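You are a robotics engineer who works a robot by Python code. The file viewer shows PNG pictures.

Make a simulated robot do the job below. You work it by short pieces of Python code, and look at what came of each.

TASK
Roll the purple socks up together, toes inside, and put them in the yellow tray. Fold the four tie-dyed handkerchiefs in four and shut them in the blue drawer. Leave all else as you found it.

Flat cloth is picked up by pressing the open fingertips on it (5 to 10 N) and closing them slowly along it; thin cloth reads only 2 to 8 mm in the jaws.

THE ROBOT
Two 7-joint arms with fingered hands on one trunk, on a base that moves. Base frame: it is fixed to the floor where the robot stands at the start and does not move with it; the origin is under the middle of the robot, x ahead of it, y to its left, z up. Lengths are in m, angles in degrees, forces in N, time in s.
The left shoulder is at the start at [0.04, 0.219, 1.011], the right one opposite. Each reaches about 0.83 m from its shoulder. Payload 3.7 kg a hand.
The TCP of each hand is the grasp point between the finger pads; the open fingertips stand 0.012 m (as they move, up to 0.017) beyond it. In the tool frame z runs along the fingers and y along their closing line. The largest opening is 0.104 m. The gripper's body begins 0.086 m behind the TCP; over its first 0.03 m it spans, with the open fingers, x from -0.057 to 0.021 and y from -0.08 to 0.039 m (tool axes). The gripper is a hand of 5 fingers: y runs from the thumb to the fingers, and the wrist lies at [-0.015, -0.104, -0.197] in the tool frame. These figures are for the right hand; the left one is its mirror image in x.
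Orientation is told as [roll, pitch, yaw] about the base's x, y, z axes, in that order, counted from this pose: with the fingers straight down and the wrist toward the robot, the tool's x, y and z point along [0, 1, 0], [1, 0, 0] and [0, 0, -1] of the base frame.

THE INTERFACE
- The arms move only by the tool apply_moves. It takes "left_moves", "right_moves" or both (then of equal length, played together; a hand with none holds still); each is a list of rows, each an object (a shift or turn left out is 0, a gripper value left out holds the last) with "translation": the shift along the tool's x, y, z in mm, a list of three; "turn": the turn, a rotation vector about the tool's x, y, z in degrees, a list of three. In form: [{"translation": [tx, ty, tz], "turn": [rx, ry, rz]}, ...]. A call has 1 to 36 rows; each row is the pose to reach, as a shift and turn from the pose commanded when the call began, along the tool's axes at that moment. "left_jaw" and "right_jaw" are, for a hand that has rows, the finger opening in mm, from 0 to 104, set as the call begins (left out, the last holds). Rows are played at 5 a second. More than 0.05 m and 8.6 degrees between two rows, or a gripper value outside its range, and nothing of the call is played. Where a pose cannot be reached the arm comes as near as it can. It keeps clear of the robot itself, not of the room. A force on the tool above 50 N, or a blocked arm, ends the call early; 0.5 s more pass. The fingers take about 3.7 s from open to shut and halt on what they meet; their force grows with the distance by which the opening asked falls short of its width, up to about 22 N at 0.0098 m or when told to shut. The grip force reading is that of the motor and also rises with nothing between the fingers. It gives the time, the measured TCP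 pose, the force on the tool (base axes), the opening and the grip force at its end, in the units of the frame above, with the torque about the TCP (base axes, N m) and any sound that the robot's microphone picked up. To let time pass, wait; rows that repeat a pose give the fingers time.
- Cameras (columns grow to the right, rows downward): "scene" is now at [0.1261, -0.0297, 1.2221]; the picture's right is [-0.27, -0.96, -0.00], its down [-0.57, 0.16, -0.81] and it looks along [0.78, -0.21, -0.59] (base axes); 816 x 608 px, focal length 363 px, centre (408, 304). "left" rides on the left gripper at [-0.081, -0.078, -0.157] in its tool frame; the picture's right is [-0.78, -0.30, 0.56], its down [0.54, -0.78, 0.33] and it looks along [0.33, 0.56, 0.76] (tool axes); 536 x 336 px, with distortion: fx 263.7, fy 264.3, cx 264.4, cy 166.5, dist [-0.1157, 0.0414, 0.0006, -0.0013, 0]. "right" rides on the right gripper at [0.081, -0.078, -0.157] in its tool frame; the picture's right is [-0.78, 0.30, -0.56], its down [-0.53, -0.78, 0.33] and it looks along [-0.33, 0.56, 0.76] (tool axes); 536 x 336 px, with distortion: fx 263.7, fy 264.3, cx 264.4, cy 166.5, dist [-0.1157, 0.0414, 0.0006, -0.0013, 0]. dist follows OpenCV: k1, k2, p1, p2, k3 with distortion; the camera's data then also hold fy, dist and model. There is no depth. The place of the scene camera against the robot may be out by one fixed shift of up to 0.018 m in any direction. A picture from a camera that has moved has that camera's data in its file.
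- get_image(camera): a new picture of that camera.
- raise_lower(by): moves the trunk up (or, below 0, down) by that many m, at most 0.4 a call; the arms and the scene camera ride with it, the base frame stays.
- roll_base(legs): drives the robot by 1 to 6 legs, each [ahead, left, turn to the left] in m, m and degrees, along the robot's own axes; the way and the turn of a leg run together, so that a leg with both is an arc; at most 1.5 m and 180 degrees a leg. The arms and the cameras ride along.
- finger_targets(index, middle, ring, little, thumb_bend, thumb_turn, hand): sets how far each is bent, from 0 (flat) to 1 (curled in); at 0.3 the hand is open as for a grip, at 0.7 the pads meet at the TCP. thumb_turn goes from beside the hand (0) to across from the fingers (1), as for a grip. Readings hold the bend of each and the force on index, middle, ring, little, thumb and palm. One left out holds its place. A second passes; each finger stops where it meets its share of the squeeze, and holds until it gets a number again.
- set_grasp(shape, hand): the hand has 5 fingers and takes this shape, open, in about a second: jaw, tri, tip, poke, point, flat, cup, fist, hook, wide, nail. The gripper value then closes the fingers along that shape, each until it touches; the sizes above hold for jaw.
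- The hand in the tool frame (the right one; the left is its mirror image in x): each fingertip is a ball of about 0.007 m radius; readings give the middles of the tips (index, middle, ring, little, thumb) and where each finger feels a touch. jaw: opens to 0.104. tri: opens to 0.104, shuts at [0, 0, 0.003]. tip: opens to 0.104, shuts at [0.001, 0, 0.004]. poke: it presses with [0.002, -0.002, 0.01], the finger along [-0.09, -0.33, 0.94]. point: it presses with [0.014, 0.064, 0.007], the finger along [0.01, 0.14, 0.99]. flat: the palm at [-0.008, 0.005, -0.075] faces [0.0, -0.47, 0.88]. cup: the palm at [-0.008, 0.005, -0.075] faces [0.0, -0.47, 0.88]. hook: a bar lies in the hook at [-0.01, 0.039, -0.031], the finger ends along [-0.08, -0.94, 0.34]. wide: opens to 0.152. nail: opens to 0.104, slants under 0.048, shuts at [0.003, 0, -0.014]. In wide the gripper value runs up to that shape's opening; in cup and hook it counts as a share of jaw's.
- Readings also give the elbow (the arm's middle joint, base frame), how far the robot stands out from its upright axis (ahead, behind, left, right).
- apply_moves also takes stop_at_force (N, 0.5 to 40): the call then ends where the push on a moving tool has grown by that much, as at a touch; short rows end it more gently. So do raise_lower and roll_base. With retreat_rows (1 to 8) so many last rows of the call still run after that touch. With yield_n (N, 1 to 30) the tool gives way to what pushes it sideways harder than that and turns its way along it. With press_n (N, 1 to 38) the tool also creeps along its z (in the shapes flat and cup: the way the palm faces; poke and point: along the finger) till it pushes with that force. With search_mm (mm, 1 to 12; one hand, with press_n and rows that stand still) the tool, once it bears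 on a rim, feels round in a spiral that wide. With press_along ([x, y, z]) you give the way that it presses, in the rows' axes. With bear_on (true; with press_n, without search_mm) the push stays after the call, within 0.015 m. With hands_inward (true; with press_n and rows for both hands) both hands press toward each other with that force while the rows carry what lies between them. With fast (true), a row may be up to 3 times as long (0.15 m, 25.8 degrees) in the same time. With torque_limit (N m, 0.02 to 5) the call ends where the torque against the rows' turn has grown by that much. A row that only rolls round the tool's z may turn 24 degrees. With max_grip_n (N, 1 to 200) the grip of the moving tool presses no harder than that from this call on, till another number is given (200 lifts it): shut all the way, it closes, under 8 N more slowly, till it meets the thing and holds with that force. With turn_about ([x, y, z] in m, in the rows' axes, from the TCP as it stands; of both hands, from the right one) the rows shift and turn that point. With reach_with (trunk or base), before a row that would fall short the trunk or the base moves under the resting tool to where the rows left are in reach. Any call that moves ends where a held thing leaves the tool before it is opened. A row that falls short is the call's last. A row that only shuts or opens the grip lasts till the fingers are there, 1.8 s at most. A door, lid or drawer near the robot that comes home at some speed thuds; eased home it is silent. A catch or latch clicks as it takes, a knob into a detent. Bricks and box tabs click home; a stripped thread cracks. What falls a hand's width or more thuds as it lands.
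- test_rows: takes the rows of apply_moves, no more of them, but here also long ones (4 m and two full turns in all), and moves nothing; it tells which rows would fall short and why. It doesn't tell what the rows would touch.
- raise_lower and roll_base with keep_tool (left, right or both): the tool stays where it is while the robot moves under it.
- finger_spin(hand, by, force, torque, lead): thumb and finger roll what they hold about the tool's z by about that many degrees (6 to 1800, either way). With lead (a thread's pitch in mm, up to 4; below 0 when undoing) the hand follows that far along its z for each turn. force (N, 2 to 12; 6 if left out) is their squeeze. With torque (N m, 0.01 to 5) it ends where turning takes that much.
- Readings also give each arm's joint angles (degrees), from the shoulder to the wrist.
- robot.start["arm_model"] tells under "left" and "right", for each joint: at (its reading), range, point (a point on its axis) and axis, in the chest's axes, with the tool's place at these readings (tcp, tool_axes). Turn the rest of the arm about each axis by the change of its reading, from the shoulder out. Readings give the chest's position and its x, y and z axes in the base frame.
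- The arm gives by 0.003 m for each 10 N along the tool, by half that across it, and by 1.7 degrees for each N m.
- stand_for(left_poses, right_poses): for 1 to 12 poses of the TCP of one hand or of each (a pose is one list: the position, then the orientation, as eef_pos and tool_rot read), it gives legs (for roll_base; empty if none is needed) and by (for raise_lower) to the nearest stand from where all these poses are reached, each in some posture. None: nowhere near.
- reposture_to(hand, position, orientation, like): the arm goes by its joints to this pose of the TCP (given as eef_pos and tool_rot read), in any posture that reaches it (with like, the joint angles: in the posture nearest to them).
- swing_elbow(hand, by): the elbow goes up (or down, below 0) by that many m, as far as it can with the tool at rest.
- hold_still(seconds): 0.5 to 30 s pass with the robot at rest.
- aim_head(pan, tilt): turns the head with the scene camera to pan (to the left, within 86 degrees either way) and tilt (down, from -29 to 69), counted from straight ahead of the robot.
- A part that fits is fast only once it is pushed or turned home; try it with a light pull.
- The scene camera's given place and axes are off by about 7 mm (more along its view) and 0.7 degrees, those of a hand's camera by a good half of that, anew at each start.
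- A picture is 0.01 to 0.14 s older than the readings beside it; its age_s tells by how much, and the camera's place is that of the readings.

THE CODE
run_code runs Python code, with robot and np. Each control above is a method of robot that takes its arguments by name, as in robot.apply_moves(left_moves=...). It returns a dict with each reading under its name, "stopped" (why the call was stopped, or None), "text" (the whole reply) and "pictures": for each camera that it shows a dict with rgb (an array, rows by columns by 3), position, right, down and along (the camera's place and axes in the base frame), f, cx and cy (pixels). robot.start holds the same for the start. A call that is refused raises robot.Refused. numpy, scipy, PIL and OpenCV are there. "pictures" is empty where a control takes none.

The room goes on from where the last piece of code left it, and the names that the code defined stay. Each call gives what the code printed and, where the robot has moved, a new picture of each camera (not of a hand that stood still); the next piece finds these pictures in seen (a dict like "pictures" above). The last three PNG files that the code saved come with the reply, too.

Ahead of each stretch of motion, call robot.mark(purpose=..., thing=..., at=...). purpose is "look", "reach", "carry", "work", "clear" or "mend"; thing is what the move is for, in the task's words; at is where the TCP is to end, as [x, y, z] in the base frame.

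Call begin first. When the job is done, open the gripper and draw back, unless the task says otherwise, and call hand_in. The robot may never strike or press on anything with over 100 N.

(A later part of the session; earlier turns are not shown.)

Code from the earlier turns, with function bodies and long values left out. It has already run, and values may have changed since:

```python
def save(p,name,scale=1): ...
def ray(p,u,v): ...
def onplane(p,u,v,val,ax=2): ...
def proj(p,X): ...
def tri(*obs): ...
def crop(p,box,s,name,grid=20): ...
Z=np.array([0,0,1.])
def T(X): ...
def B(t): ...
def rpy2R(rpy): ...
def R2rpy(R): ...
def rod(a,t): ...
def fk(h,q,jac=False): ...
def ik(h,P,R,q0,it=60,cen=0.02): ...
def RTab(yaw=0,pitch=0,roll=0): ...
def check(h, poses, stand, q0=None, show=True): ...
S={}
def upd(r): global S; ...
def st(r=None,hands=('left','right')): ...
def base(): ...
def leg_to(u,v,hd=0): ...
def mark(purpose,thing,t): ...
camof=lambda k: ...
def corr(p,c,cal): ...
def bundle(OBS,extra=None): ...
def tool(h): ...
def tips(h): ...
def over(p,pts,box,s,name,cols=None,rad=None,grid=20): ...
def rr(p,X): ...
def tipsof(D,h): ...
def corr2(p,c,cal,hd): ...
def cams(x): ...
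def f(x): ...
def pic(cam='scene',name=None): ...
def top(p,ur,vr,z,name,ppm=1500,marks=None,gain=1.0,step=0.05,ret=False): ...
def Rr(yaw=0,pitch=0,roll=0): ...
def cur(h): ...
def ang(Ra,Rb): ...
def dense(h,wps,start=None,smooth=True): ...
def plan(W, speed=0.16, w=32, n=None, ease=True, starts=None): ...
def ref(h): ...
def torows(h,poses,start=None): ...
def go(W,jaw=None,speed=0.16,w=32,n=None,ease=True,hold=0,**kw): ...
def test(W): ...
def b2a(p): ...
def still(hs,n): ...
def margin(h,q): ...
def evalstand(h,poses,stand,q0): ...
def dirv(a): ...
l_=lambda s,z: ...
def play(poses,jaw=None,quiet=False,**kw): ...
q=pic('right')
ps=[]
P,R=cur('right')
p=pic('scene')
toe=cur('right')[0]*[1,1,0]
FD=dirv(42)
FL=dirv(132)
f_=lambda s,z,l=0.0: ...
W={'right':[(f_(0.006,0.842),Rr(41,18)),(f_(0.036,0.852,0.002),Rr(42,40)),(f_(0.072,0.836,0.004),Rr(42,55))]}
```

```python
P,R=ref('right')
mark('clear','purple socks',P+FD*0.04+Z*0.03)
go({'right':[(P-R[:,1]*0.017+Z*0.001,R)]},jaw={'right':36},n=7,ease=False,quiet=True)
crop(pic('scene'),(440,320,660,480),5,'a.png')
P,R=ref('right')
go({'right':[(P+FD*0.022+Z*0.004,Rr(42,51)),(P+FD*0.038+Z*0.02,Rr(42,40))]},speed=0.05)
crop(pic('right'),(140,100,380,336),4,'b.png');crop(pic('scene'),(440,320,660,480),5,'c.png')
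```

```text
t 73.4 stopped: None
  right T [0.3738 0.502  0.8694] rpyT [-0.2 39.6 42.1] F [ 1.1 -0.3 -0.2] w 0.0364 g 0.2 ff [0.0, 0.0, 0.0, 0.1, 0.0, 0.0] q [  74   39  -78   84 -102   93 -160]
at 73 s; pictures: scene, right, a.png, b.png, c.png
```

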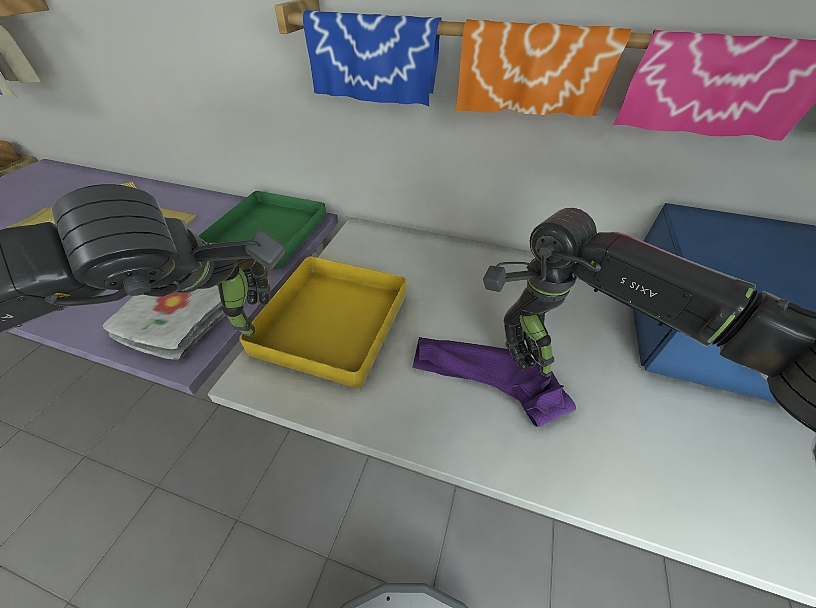

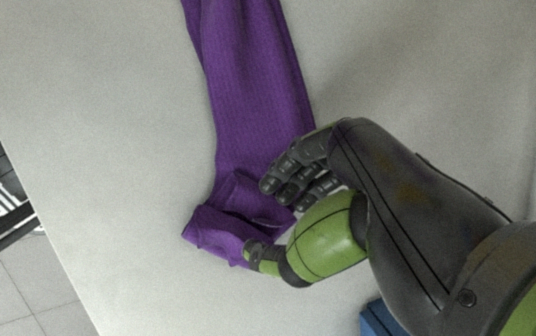

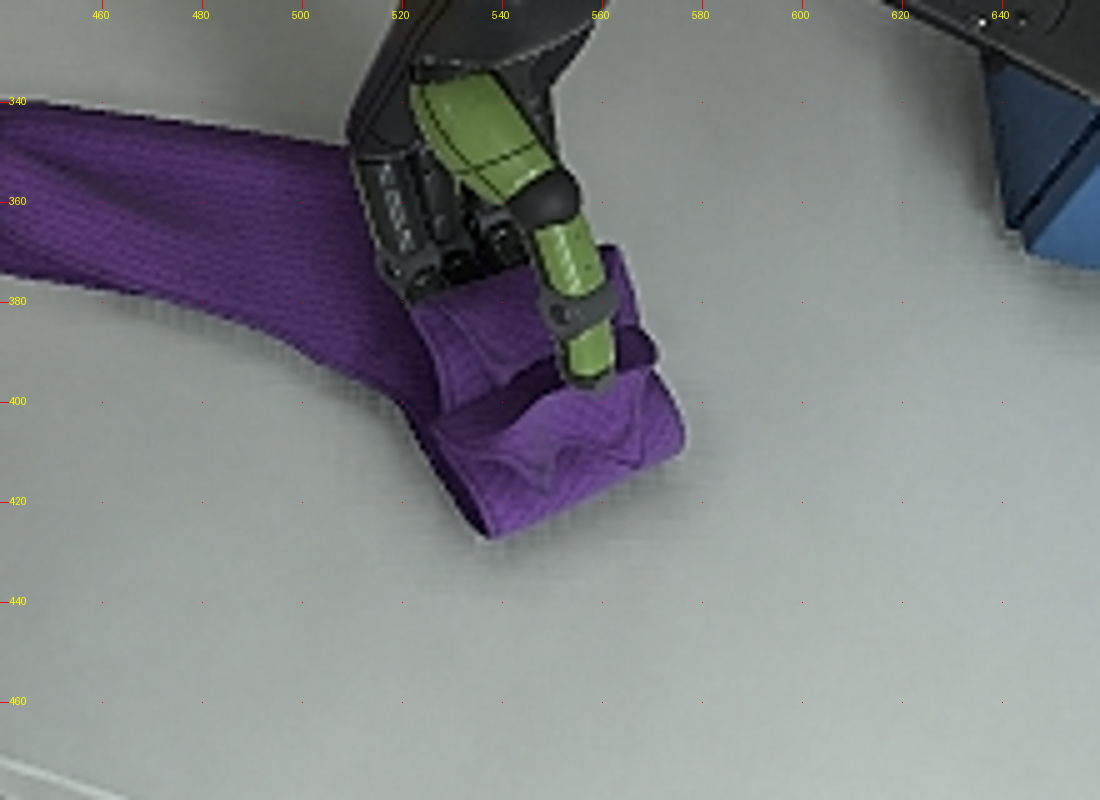

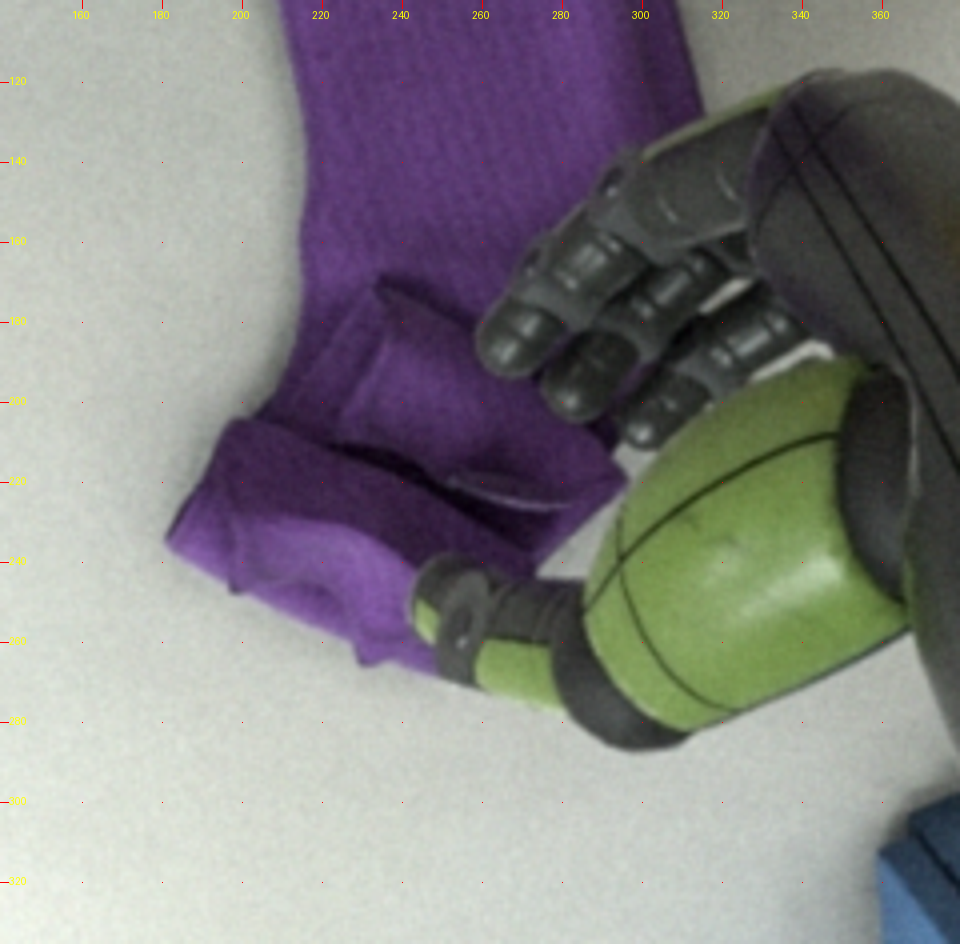

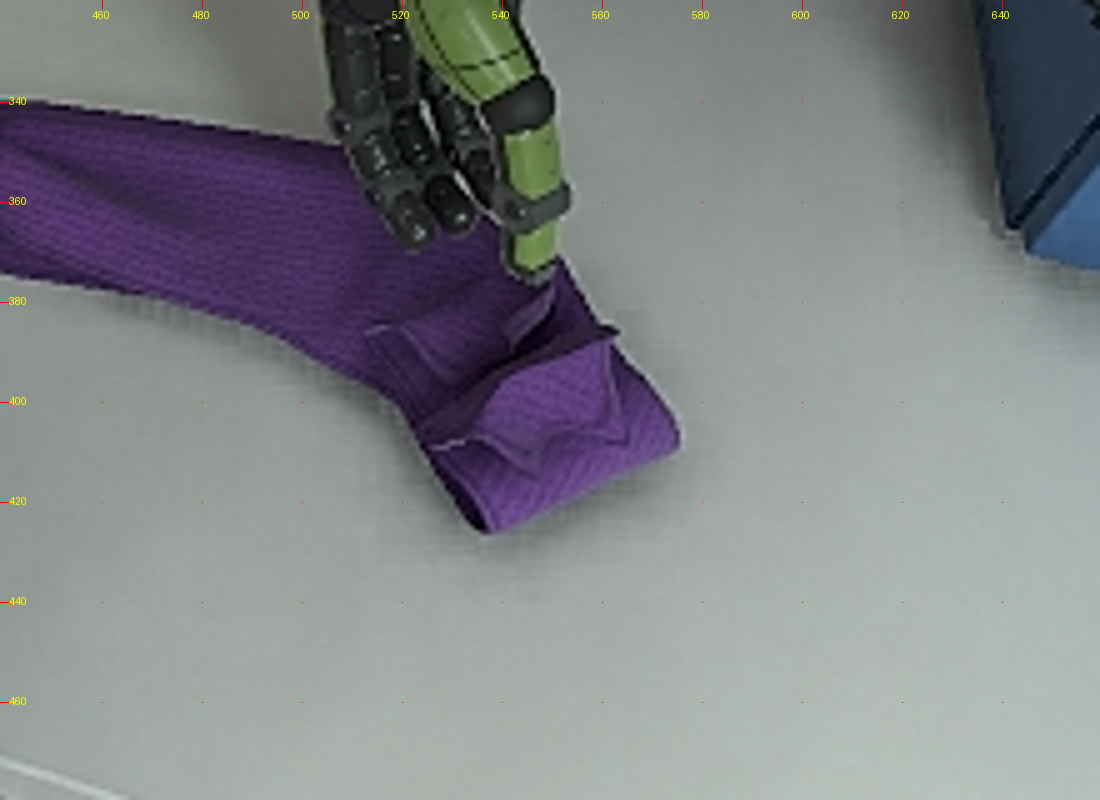

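```python
p=pic('scene','s10');q=pic('right','r10')
def sl(X): t=T(X)-toe;return np.round([t@FD,t@FL,t[2]],3)
for nm,a,b in [('A tip in',(546.5,415),(197.5,247)),('A tip out',(565,408),(230,265.5)),('B crease in',(513,386),(233,171)),('A crease in',(523,405),(198,204)),('apex in',(537,426),(181,235))]:
    X,e=tri((p,*a),(q,*b));print(nm,T(X),sl(X),e)
top(p,(0.26,0.48),(0.38,0.74),0.815,'a.png',ppm=3500,step=0.02,marks=T(tips('right')))
top(q,(0.26,0.48),(0.38,0.74),0.815,'b.png',ppm=3500,step=0.02,marks=T(tips('right')))
print(toe)
```

```text
A tip in [0.3142 0.4685 0.8246] [0.034 0.019 0.825] [0.0001, 0.0001]
A tip out [0.3369 0.4403 0.8243] [ 0.032 -0.017  0.824] [0.0005, 0.0005]
B crease in [0.3617 0.5239 0.809 ] [0.106 0.028 0.809] [0.0001, 0.0001]
A crease in [0.3248 0.505  0.8172] [0.066 0.039 0.817] [0.0001, 0.0001]
apex in [0.3004 0.4771 0.8082] [0.029 0.035 0.808] [0.0011, 0.0011]
[0.3016 0.4318 0.    ]
at 73 s; pictures: a.png, b.png
```

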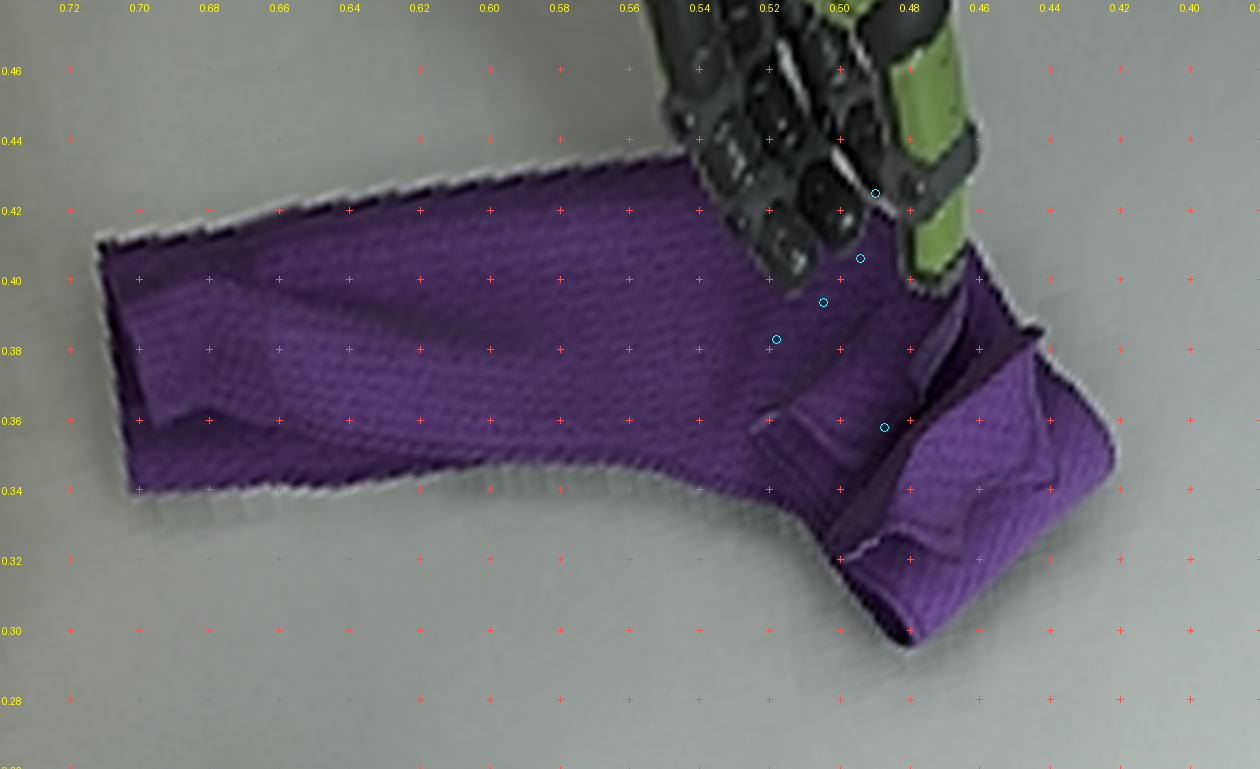

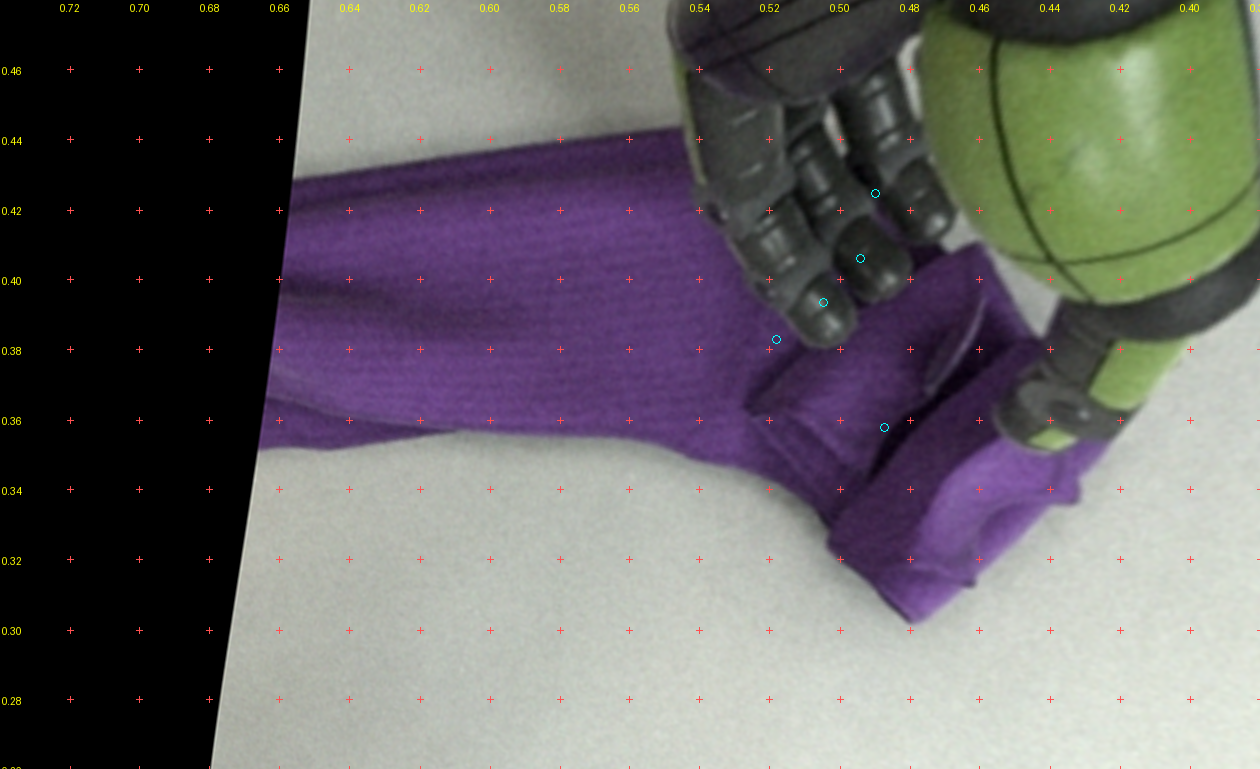

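```python
posesL=[((0.34,0.47,0.82),Rr(50,-10)),((0.36,0.50,0.835),Rr(55,50)),((0.37,0.51,0.83),Rr(65,20)),((0.37,0.51,0.82),Rr(68,-15)),((0.39,0.55,0.84),Rr(90,50)),((0.39,0.56,0.82),Rr(95,-15)),((0.385,0.62,0.84),Rr(96,55)),((0.385,0.62,0.82),Rr(96,-15)),((0.38,0.69,0.84),Rr(96,55)),((0.39,0.88,0.86),Rr(96,20))]
for stand in [(-0.138,0.562,1.16,18),(-0.138,0.562,1.23,18),(-0.08,0.5,1.23,18),(-0.05,0.45,1.23,30),(-0.03,0.4,1.23,40),(-0.05,0.55,1.23,0),(-0.05,0.45,1.23,0),(-0.02,0.35,1.23,20)]:
    print(stand,evalstand('left',posesL,stand,S['left_joint angles']))
print()
for stand in [(-0.138,0.562,1.16,18),(-0.05,0.45,1.2,45),(-0.03,0.4,1.2,60),(-0.03,0.55,1.2,60),(-0.03,0.55,1.1,60),(-0.03,0.6,1.2,40),(-0.03,0.7,1.2,40)]:
    print(stand,evalstand('right',posesL,stand,S['right_joint angles']))
```

```text
(-0.138, 0.562, 1.16, 18) [-95, -16, -37, -91, 12, -112, 27, -66, 36, 28]
(-0.138, 0.562, 1.23, 18) [-75, -27, -48, -115, 8, -127, 24, -92, 33, 33]
(-0.08, 0.5, 1.23, 18) [-17, 17, 9, -34, 29, -49, 41, -15, 42, 34]
(-0.05, 0.45, 1.23, 30) [-16, 12, 7, -35, 23, -52, 34, -15, 39, 36]
(-0.03, 0.4, 1.23, 40) [-10, 8, 5, -72, 18, -48, 26, -62, 29, 24]
(-0.05, 0.55, 1.23, 0) [3, 38, 24, -5, 47, -6, 43, 6, 41, 30]
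(-0.05, 0.45, 1.23, 0) [14, 47, 32, 11, 45, 8, 43, 11, 45, 35]
(-0.02, 0.35, 1.23, 20) [14, 43, 35, 12, 48, 10, 50, 13, 49, 40]

(-0.138, 0.562, 1.16, 18) [23, -7, -13, 8, -126, -7, -195, 3, -179, -90]
(-0.05, 0.45, 1.2, 45) [-5, 26, 19, 4, 3, 19, -15, 21, -42, -60]
(-0.03, 0.4, 1.2, 60) [-23, 25, 12, 3, 11, 14, 4, 14, -15, -28]
(-0.03, 0.55, 1.2, 60) [-39, 15, 3, -19, 10, 4, 10, 6, 10, 5]
(-0.03, 0.55, 1.1, 60) [-61, 7, -32, -17, 9, 9, 8, -59, 5, 3]
(-0.03, 0.6, 1.2, 40) [-22, 23, 9, -9, 3, -23, 3, -3, 3, -13]
(-0.03, 0.7, 1.2, 40) [6, 12, 12, 5, 6, 9, -11, 13, -42, -56]
at 73 s; pictures: none, as the robot has not moved
```

```python
def hinge(H,yaw,pitch,w,x=0.0):
    # TCP pose that puts the finger-ball line at H, for opening w (mm)
    R=Rr(yaw,pitch);return (np.array(H)-R@np.array([x,w/2000+0.007,0.0044]),R)
H=f_(0.077,0.8195,0.004);YW=48
W={'right':[(hinge(H,YW,12,46)[0]+Z*0.05+FD*0.02,Rr(YW,12)),(hinge(H,YW,-8,46)[0]+Z*0.03,Rr(YW,-8))]}
test({'right':W['right']+[hinge(H,YW,-8,46),hinge(H,YW,25,20),hinge(H+FD*0.015+Z*0.006,YW,55,14)]})
mark('reach','purple socks',hinge(H,YW,-8,46)[0])
go(W,jaw={'right':46},speed=0.1,w=36)
q=pic('right');top(q,(0.26,0.44),(0.39,0.57),0.812,'a.png',ppm=4000,step=0.02,marks=T(tips('right')))
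p=pic('scene');top(p,(0.26,0.44),(0.39,0.57),0.812,'b.png',ppm=4000,step=0.02,marks=T(tips('right')))
```

```text
every row is in reach
right fingertips at the last pose, as now bent (base frame): [[0.527, 0.335, 0.815], [0.534, 0.32, 0.815], [0.544, 0.306, 0.816], [0.562, 0.298, 0.822], [0.504, 0.317, 0.857]]
t 75.4 stopped: None
  right T [0.336  0.4622 0.847 ] rpyT [-0.1 -7.9 48.2] F [-0.  -0.2  0.3] w 0.0449 g 0.0 ff [0.0, 0.0, 0.0, 0.0, 0.0, 0.0] q [  48   76  -72  125 -135   36 -146]
at 75 s; pictures: scene, right, a.png, b.png
```

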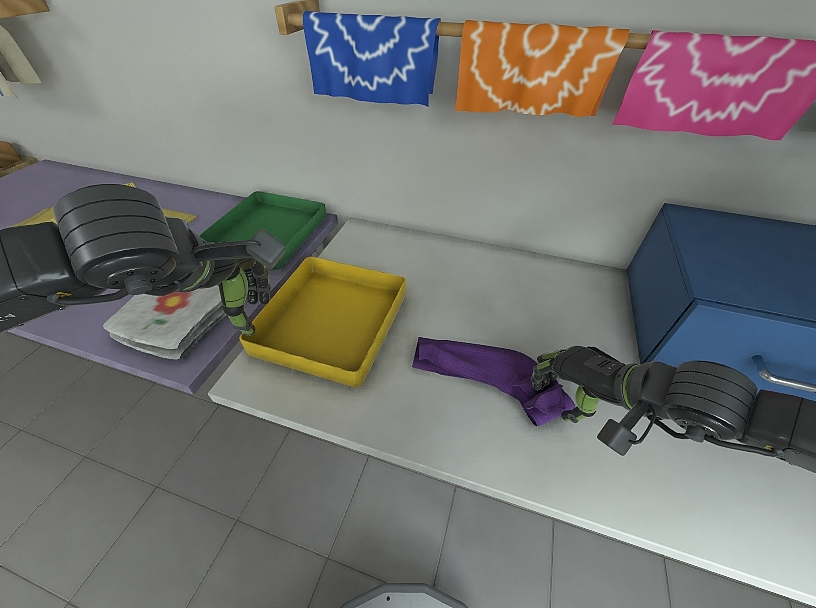

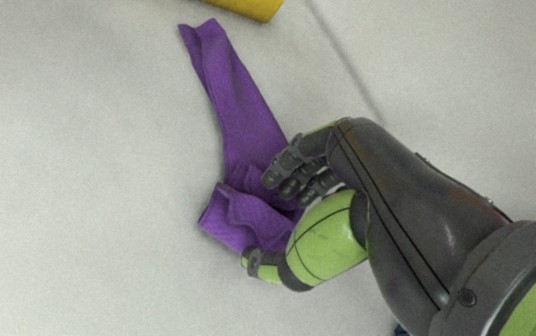

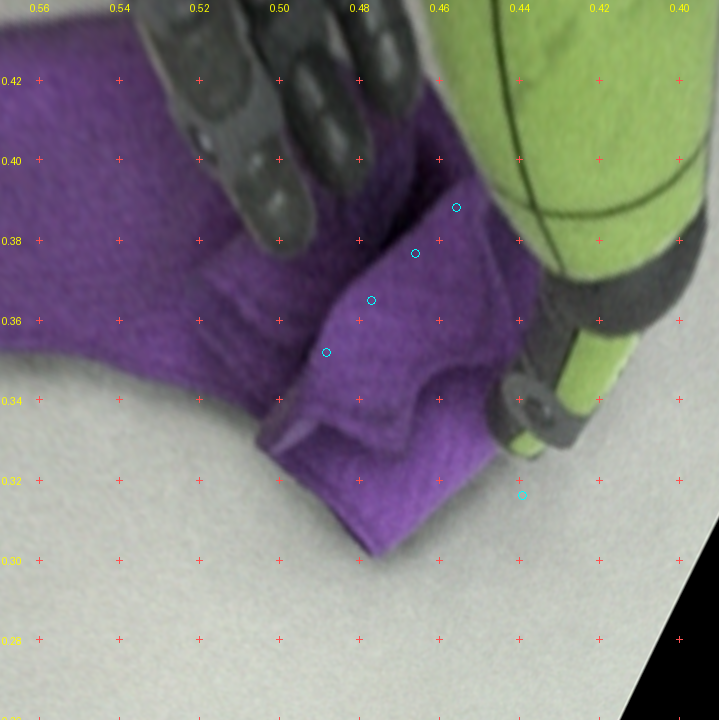

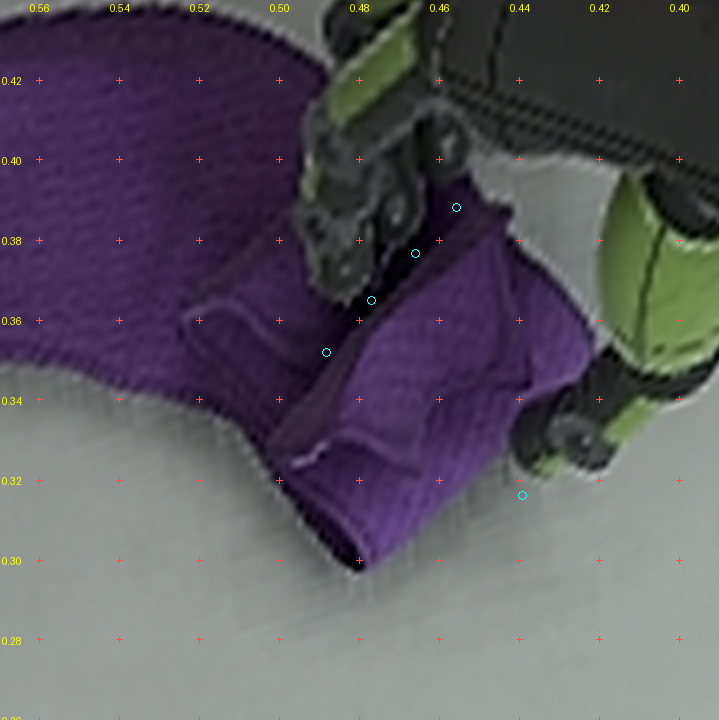

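```python
H=f_(0.0815,0.8195,0.004)
mark('reach','purple socks',hinge(H,YW,-8,46)[0])
go({'right':[(hinge(H,YW,-8,46)[0]+Z*0.015,Rr(YW,-8)),hinge(H,YW,-8,46)]},speed=0.05)
print(T(tips('right')))
mark('work','purple socks',hinge(H,YW,20,20)[0])
ps=[hinge(H,YW,a,w) for a,w in [(-8,41),(-8.5,35.5),(-8,30),(-3,24.5),(4,22),(11,22),(18,22)]]
play({'right':ps},jaw={'right':22})
print(T(tips('right')))
crop(pic('right'),(140,100,380,336),4,'a.png');crop(pic('scene'),(440,320,660,480),5,'b.png')
```

```text
t 76.6 stopped: None
  right T [0.3392 0.466  0.819 ] rpyT [-0.2 -8.2 48.2] F [-0.  -0.5  3.9] w 0.045 g 0.1 ff [0.0, 0.0, 0.0, 0.0, 0.1, 0.1] q [  45   73  -73  121 -140   33 -144]
[[0.3551 0.492  0.8198]
 [0.3681 0.4809 0.8192]
 [0.3798 0.47   0.8215]
 [0.3913 0.4596 0.8355]
 [0.3195 0.4431 0.8116]]
t 78.4 stopped: None
  right T [0.3491 0.4772 0.8276] rpyT [-0.5 17.8 48.1] F [0.7 0.3 0.9] w 0.0169 g 1.3 ff [0.0, 0.1, 0.1, 0.1, 0.0, 0.0] q [  63   58  -78  109 -114   67 -158]
[[0.3527 0.4899 0.8201]
 [0.3661 0.4798 0.8201]
 [0.3775 0.4656 0.8235]
 [0.3916 0.4609 0.8352]
 [0.3403 0.4681 0.8299]]
at 79 s; pictures: scene, right, a.png, b.png
```

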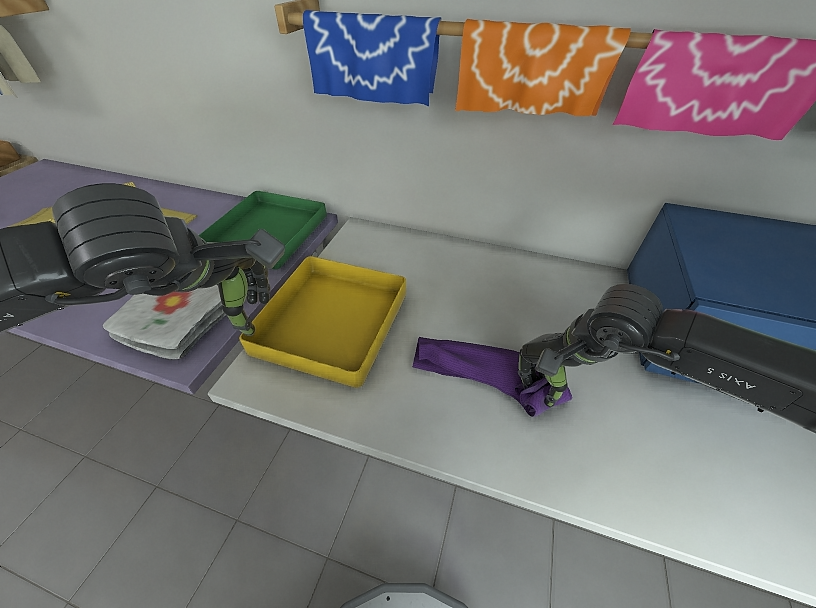

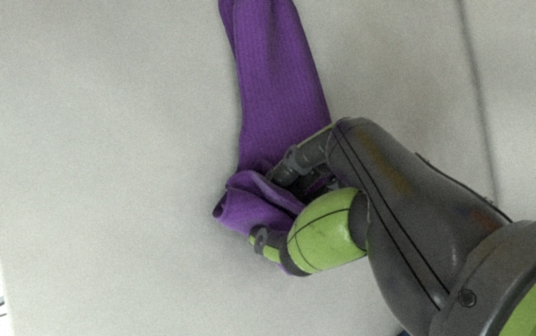

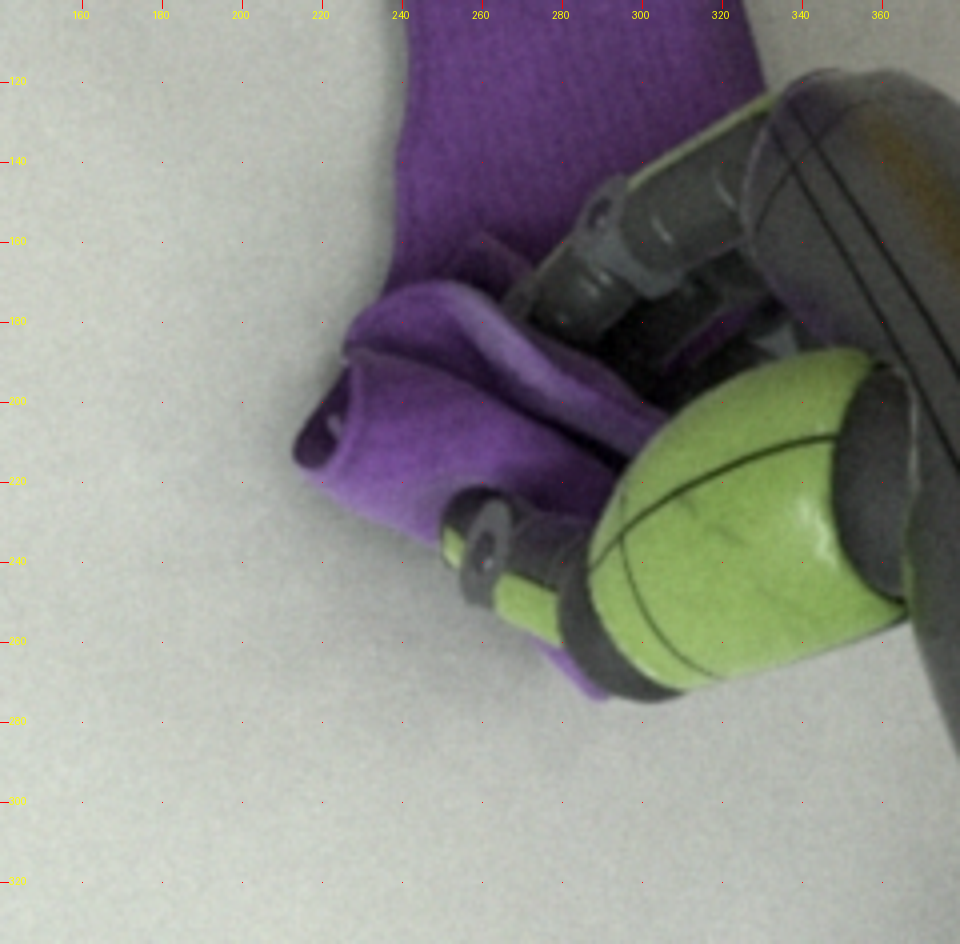

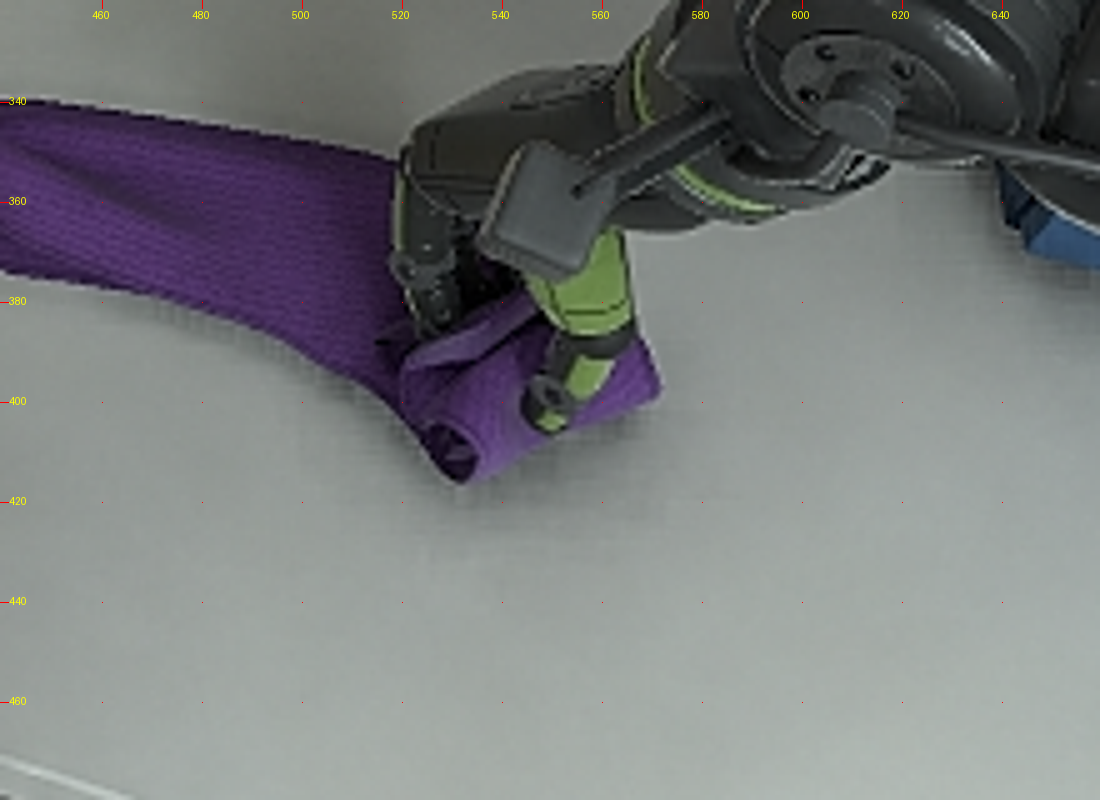

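```python
D=dirv(50)
mark('work','purple socks',hinge(H+D*0.024+Z*0.007,50,52,10)[0])
W={'right':[hinge(H+D*0.003+Z*0.004,49,30,12),hinge(H+D*0.012+Z*0.008,50,45,10),hinge(H+D*0.026+Z*0.007,50,52,10)]}
test(W);go(W,jaw={'right':10},speed=0.04,w=28)
print(T(tips('right')))
crop(pic('right'),(140,100,380,336),4,'a.png');crop(pic('scene'),(440,320,660,480),5,'b.png')
```

```text
every row is in reach
right fingertips at the last pose, as now bent (base frame): [[0.535, 0.342, 0.823], [0.544, 0.327, 0.823], [0.551, 0.312, 0.828], [0.568, 0.304, 0.835], [0.523, 0.328, 0.846]]
t 80.9 stopped: None
  right T [0.3736 0.506  0.8364] rpyT [-0.7 51.9 49.4] F [ 1.  -0.  -0.4] w 0.0112 g 3.6 ff [0.0, 0.0, 0.0, 0.0, 0.0, 0.0] q [  74   28  -84   69 -101   98 -171]
[[0.3721 0.5135 0.8253]
 [0.3852 0.503  0.8248]
 [0.3989 0.4922 0.8312]
 [0.4164 0.4891 0.836 ]
 [0.3675 0.4991 0.8436]]
at 81 s; pictures: scene, right, a.png, b.png
```

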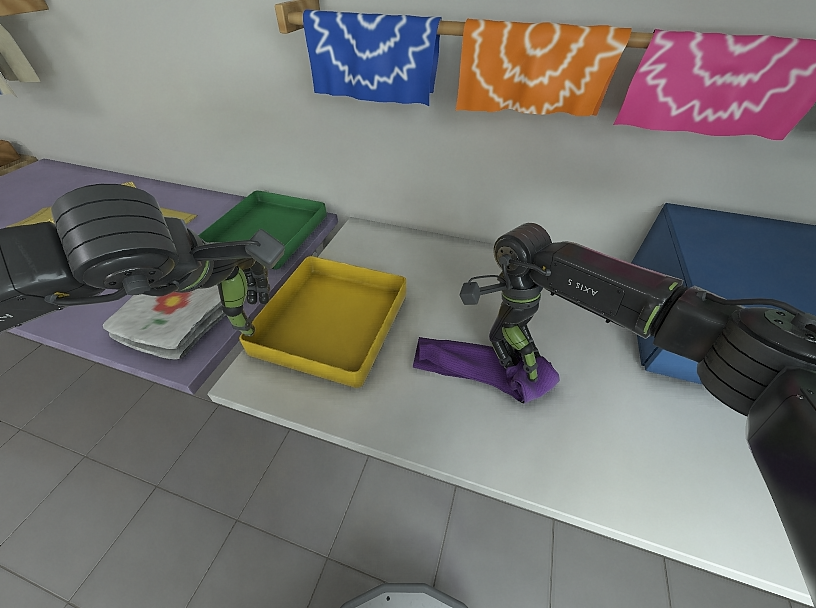

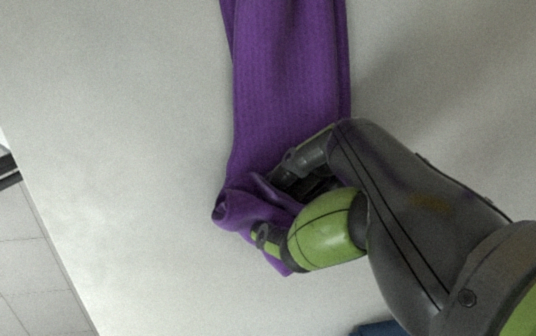

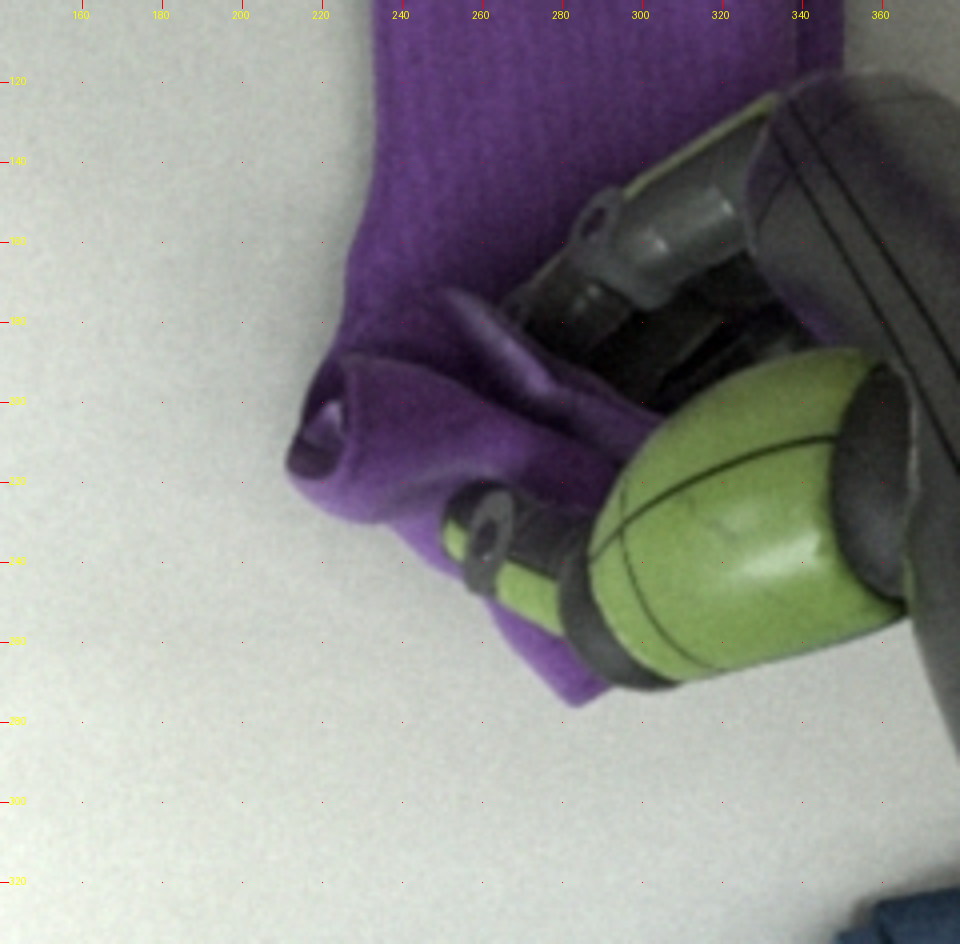

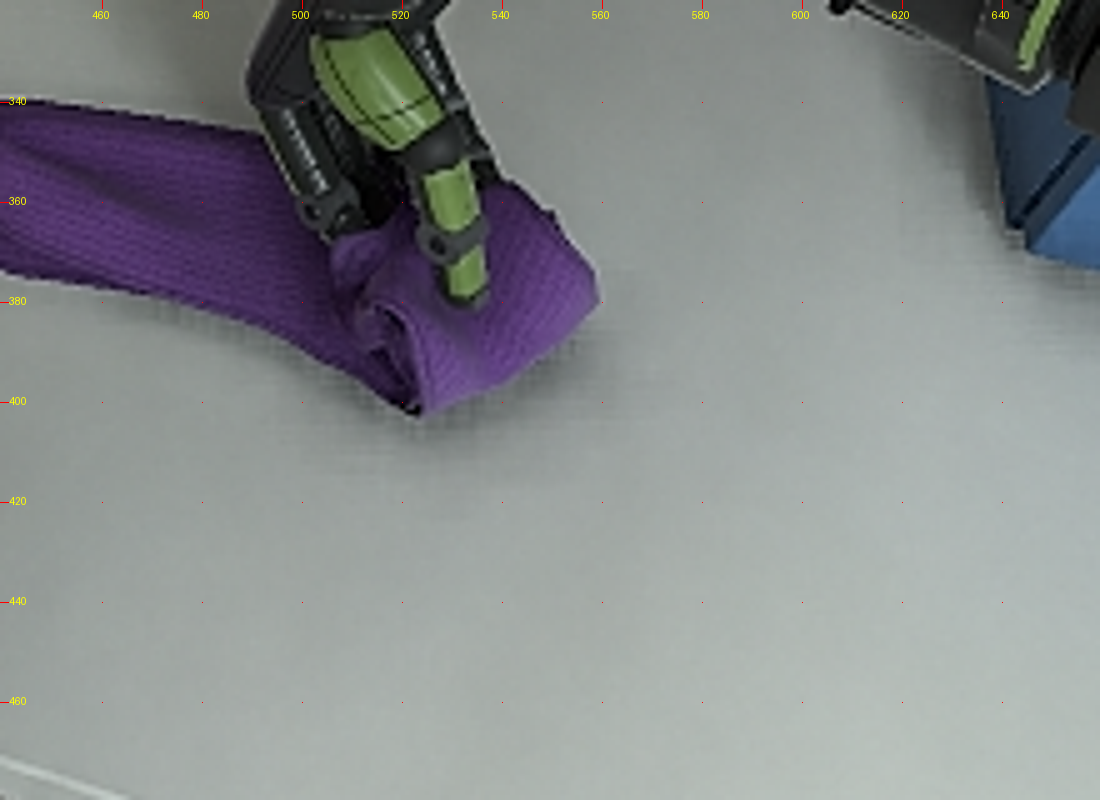

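```python
def thumbat(Tb,yaw,pitch,w):
    R=Rr(yaw,pitch);return (np.array(Tb)-R@np.array([0,-w/2000-0.0075,0.003]),R)
Tb=T(tips('right'))[4]
mark('work','purple socks',thumbat(Tb,50,10,46)[0])
ps=[thumbat(Tb+D*s+Z*z,50,a,w) for a,w,s,z in [(44,16,0.001,0.003),(36,21,0.002,0.004),(28,27,0.003,0.003),(21,32,0.004,0.001),(15,38,0.005,-0.001),(11,43,0.006,-0.004),(8,46,0.007,-0.007),(6,46,0.008,-0.009)]]
play({'right':ps},jaw={'right':46})
print(T(tips('right')))
crop(pic('right'),(140,100,380,336),4,'a.png');crop(pic('scene'),(440,320,660,480),5,'b.png')
```

```text
t 83.2 stopped: None
  right T [0.3921 0.5279 0.8323] rpyT [-0.2  5.8 50.2] F [ 0.1 -0.1  0.2] w 0.0442 g 0.0 ff [0.0, 0.1, 0.0, 0.0, 0.0, 0.0] q [  62   53  -75  104 -119   56 -159]
[[0.4063 0.5547 0.8253]
 [0.4195 0.5437 0.8254]
 [0.4326 0.5331 0.8292]
 [0.4465 0.5251 0.8408]
 [0.3721 0.5033 0.8323]]
at 83 s; pictures: scene, right, a.png, b.png
```

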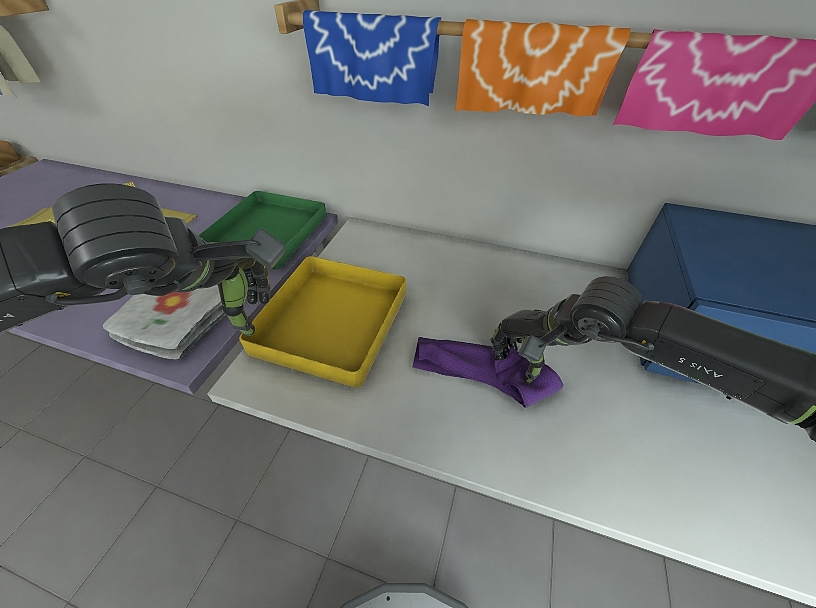

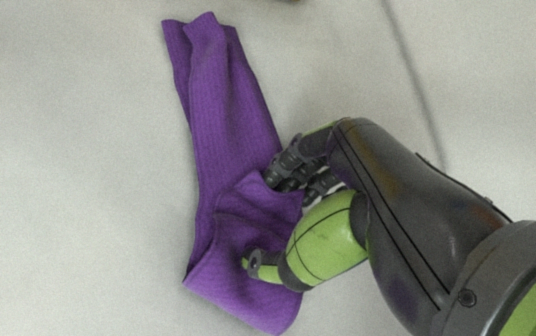

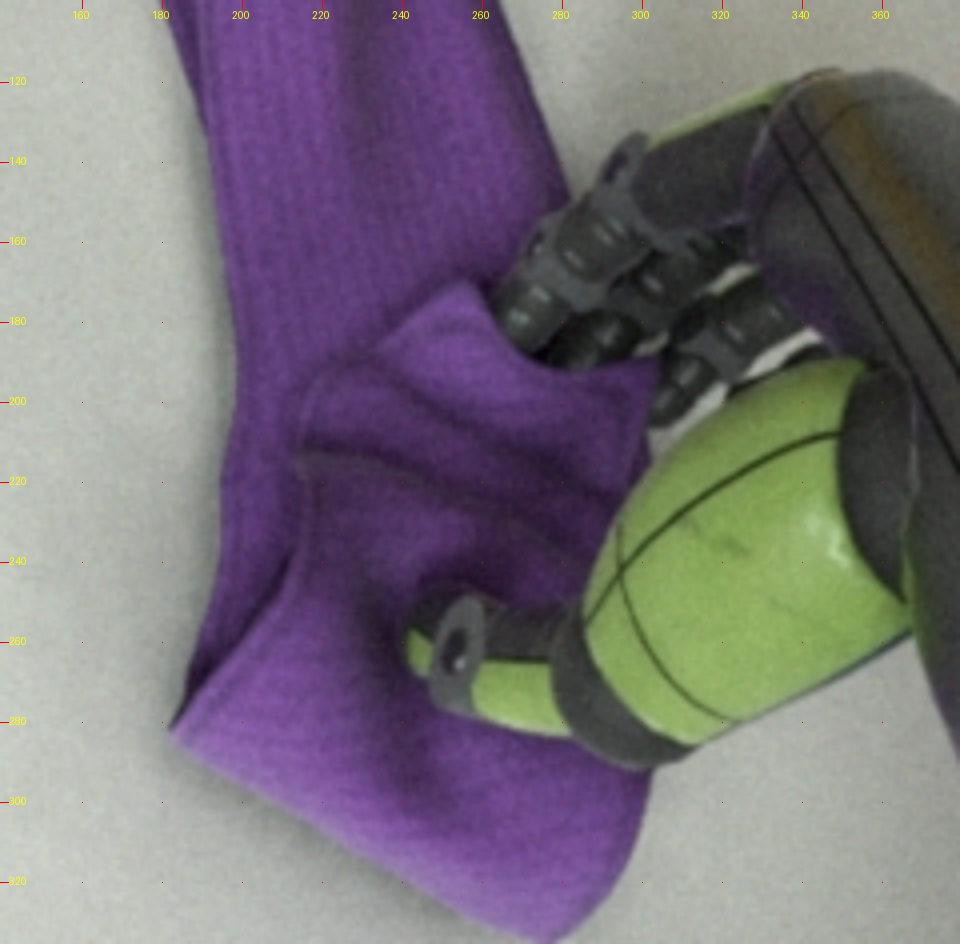

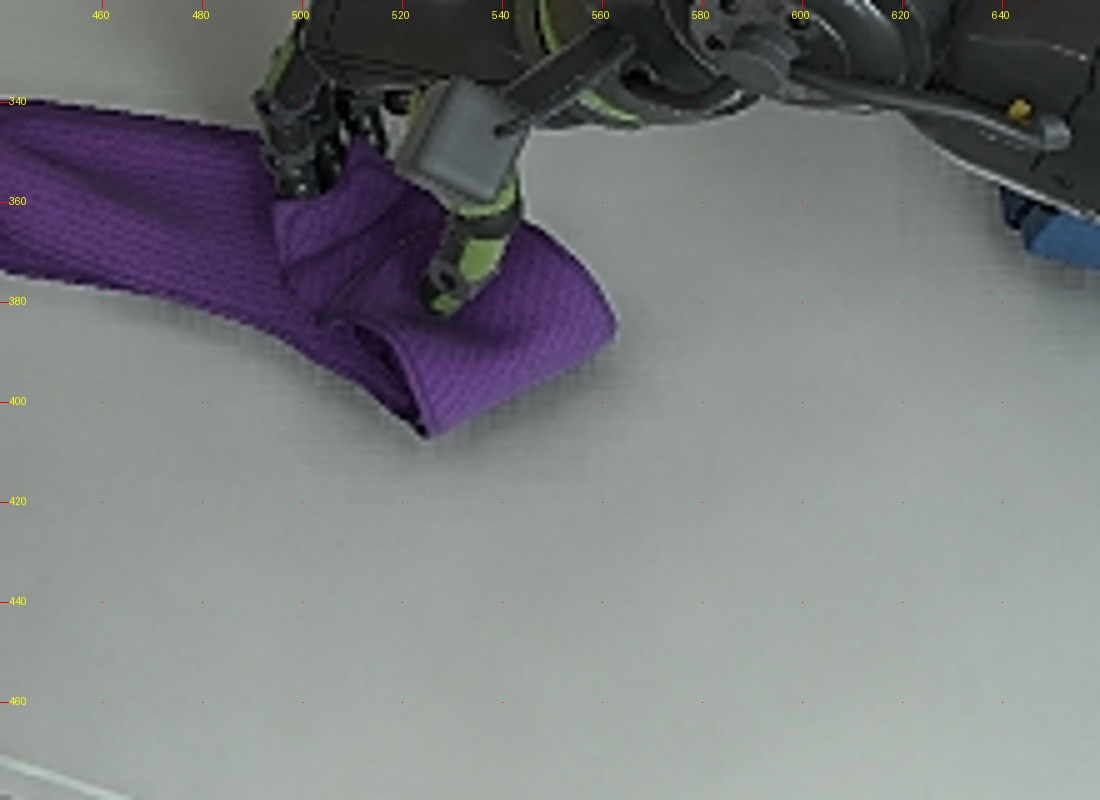

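```python
P,R=ref('right')
mark('mend','purple socks',P+Z*0.05)
go({'right':[(P+D*0.008+Z*0.015,R),(P+D*0.012+Z*0.055,Rr(48,8))]},speed=0.08)
p=pic('scene','s11');q=pic('right','r11')
crop(q,(100,120,340,336),5,'a.png');crop(p,(460,320,600,420),8,'b.png')
top(p,(0.28,0.5),(0.42,0.74),0.815,'c.png',ppm=3500,step=0.02,marks=T(tips('right')))
```

```text
t 84.6 stopped: None
  right T [0.3992 0.5373 0.8874] rpyT [-0.4  7.9 48.1] F [ 0.4 -0.5 -0.3] w 0.0442 g 0.1 ff [0.1, 0.0, 0.1, 0.0, 0.0, 0.1] q [  69   51  -73  104 -114   66 -157]
at 85 s; pictures: scene, right, a.png, b.png, c.png
```

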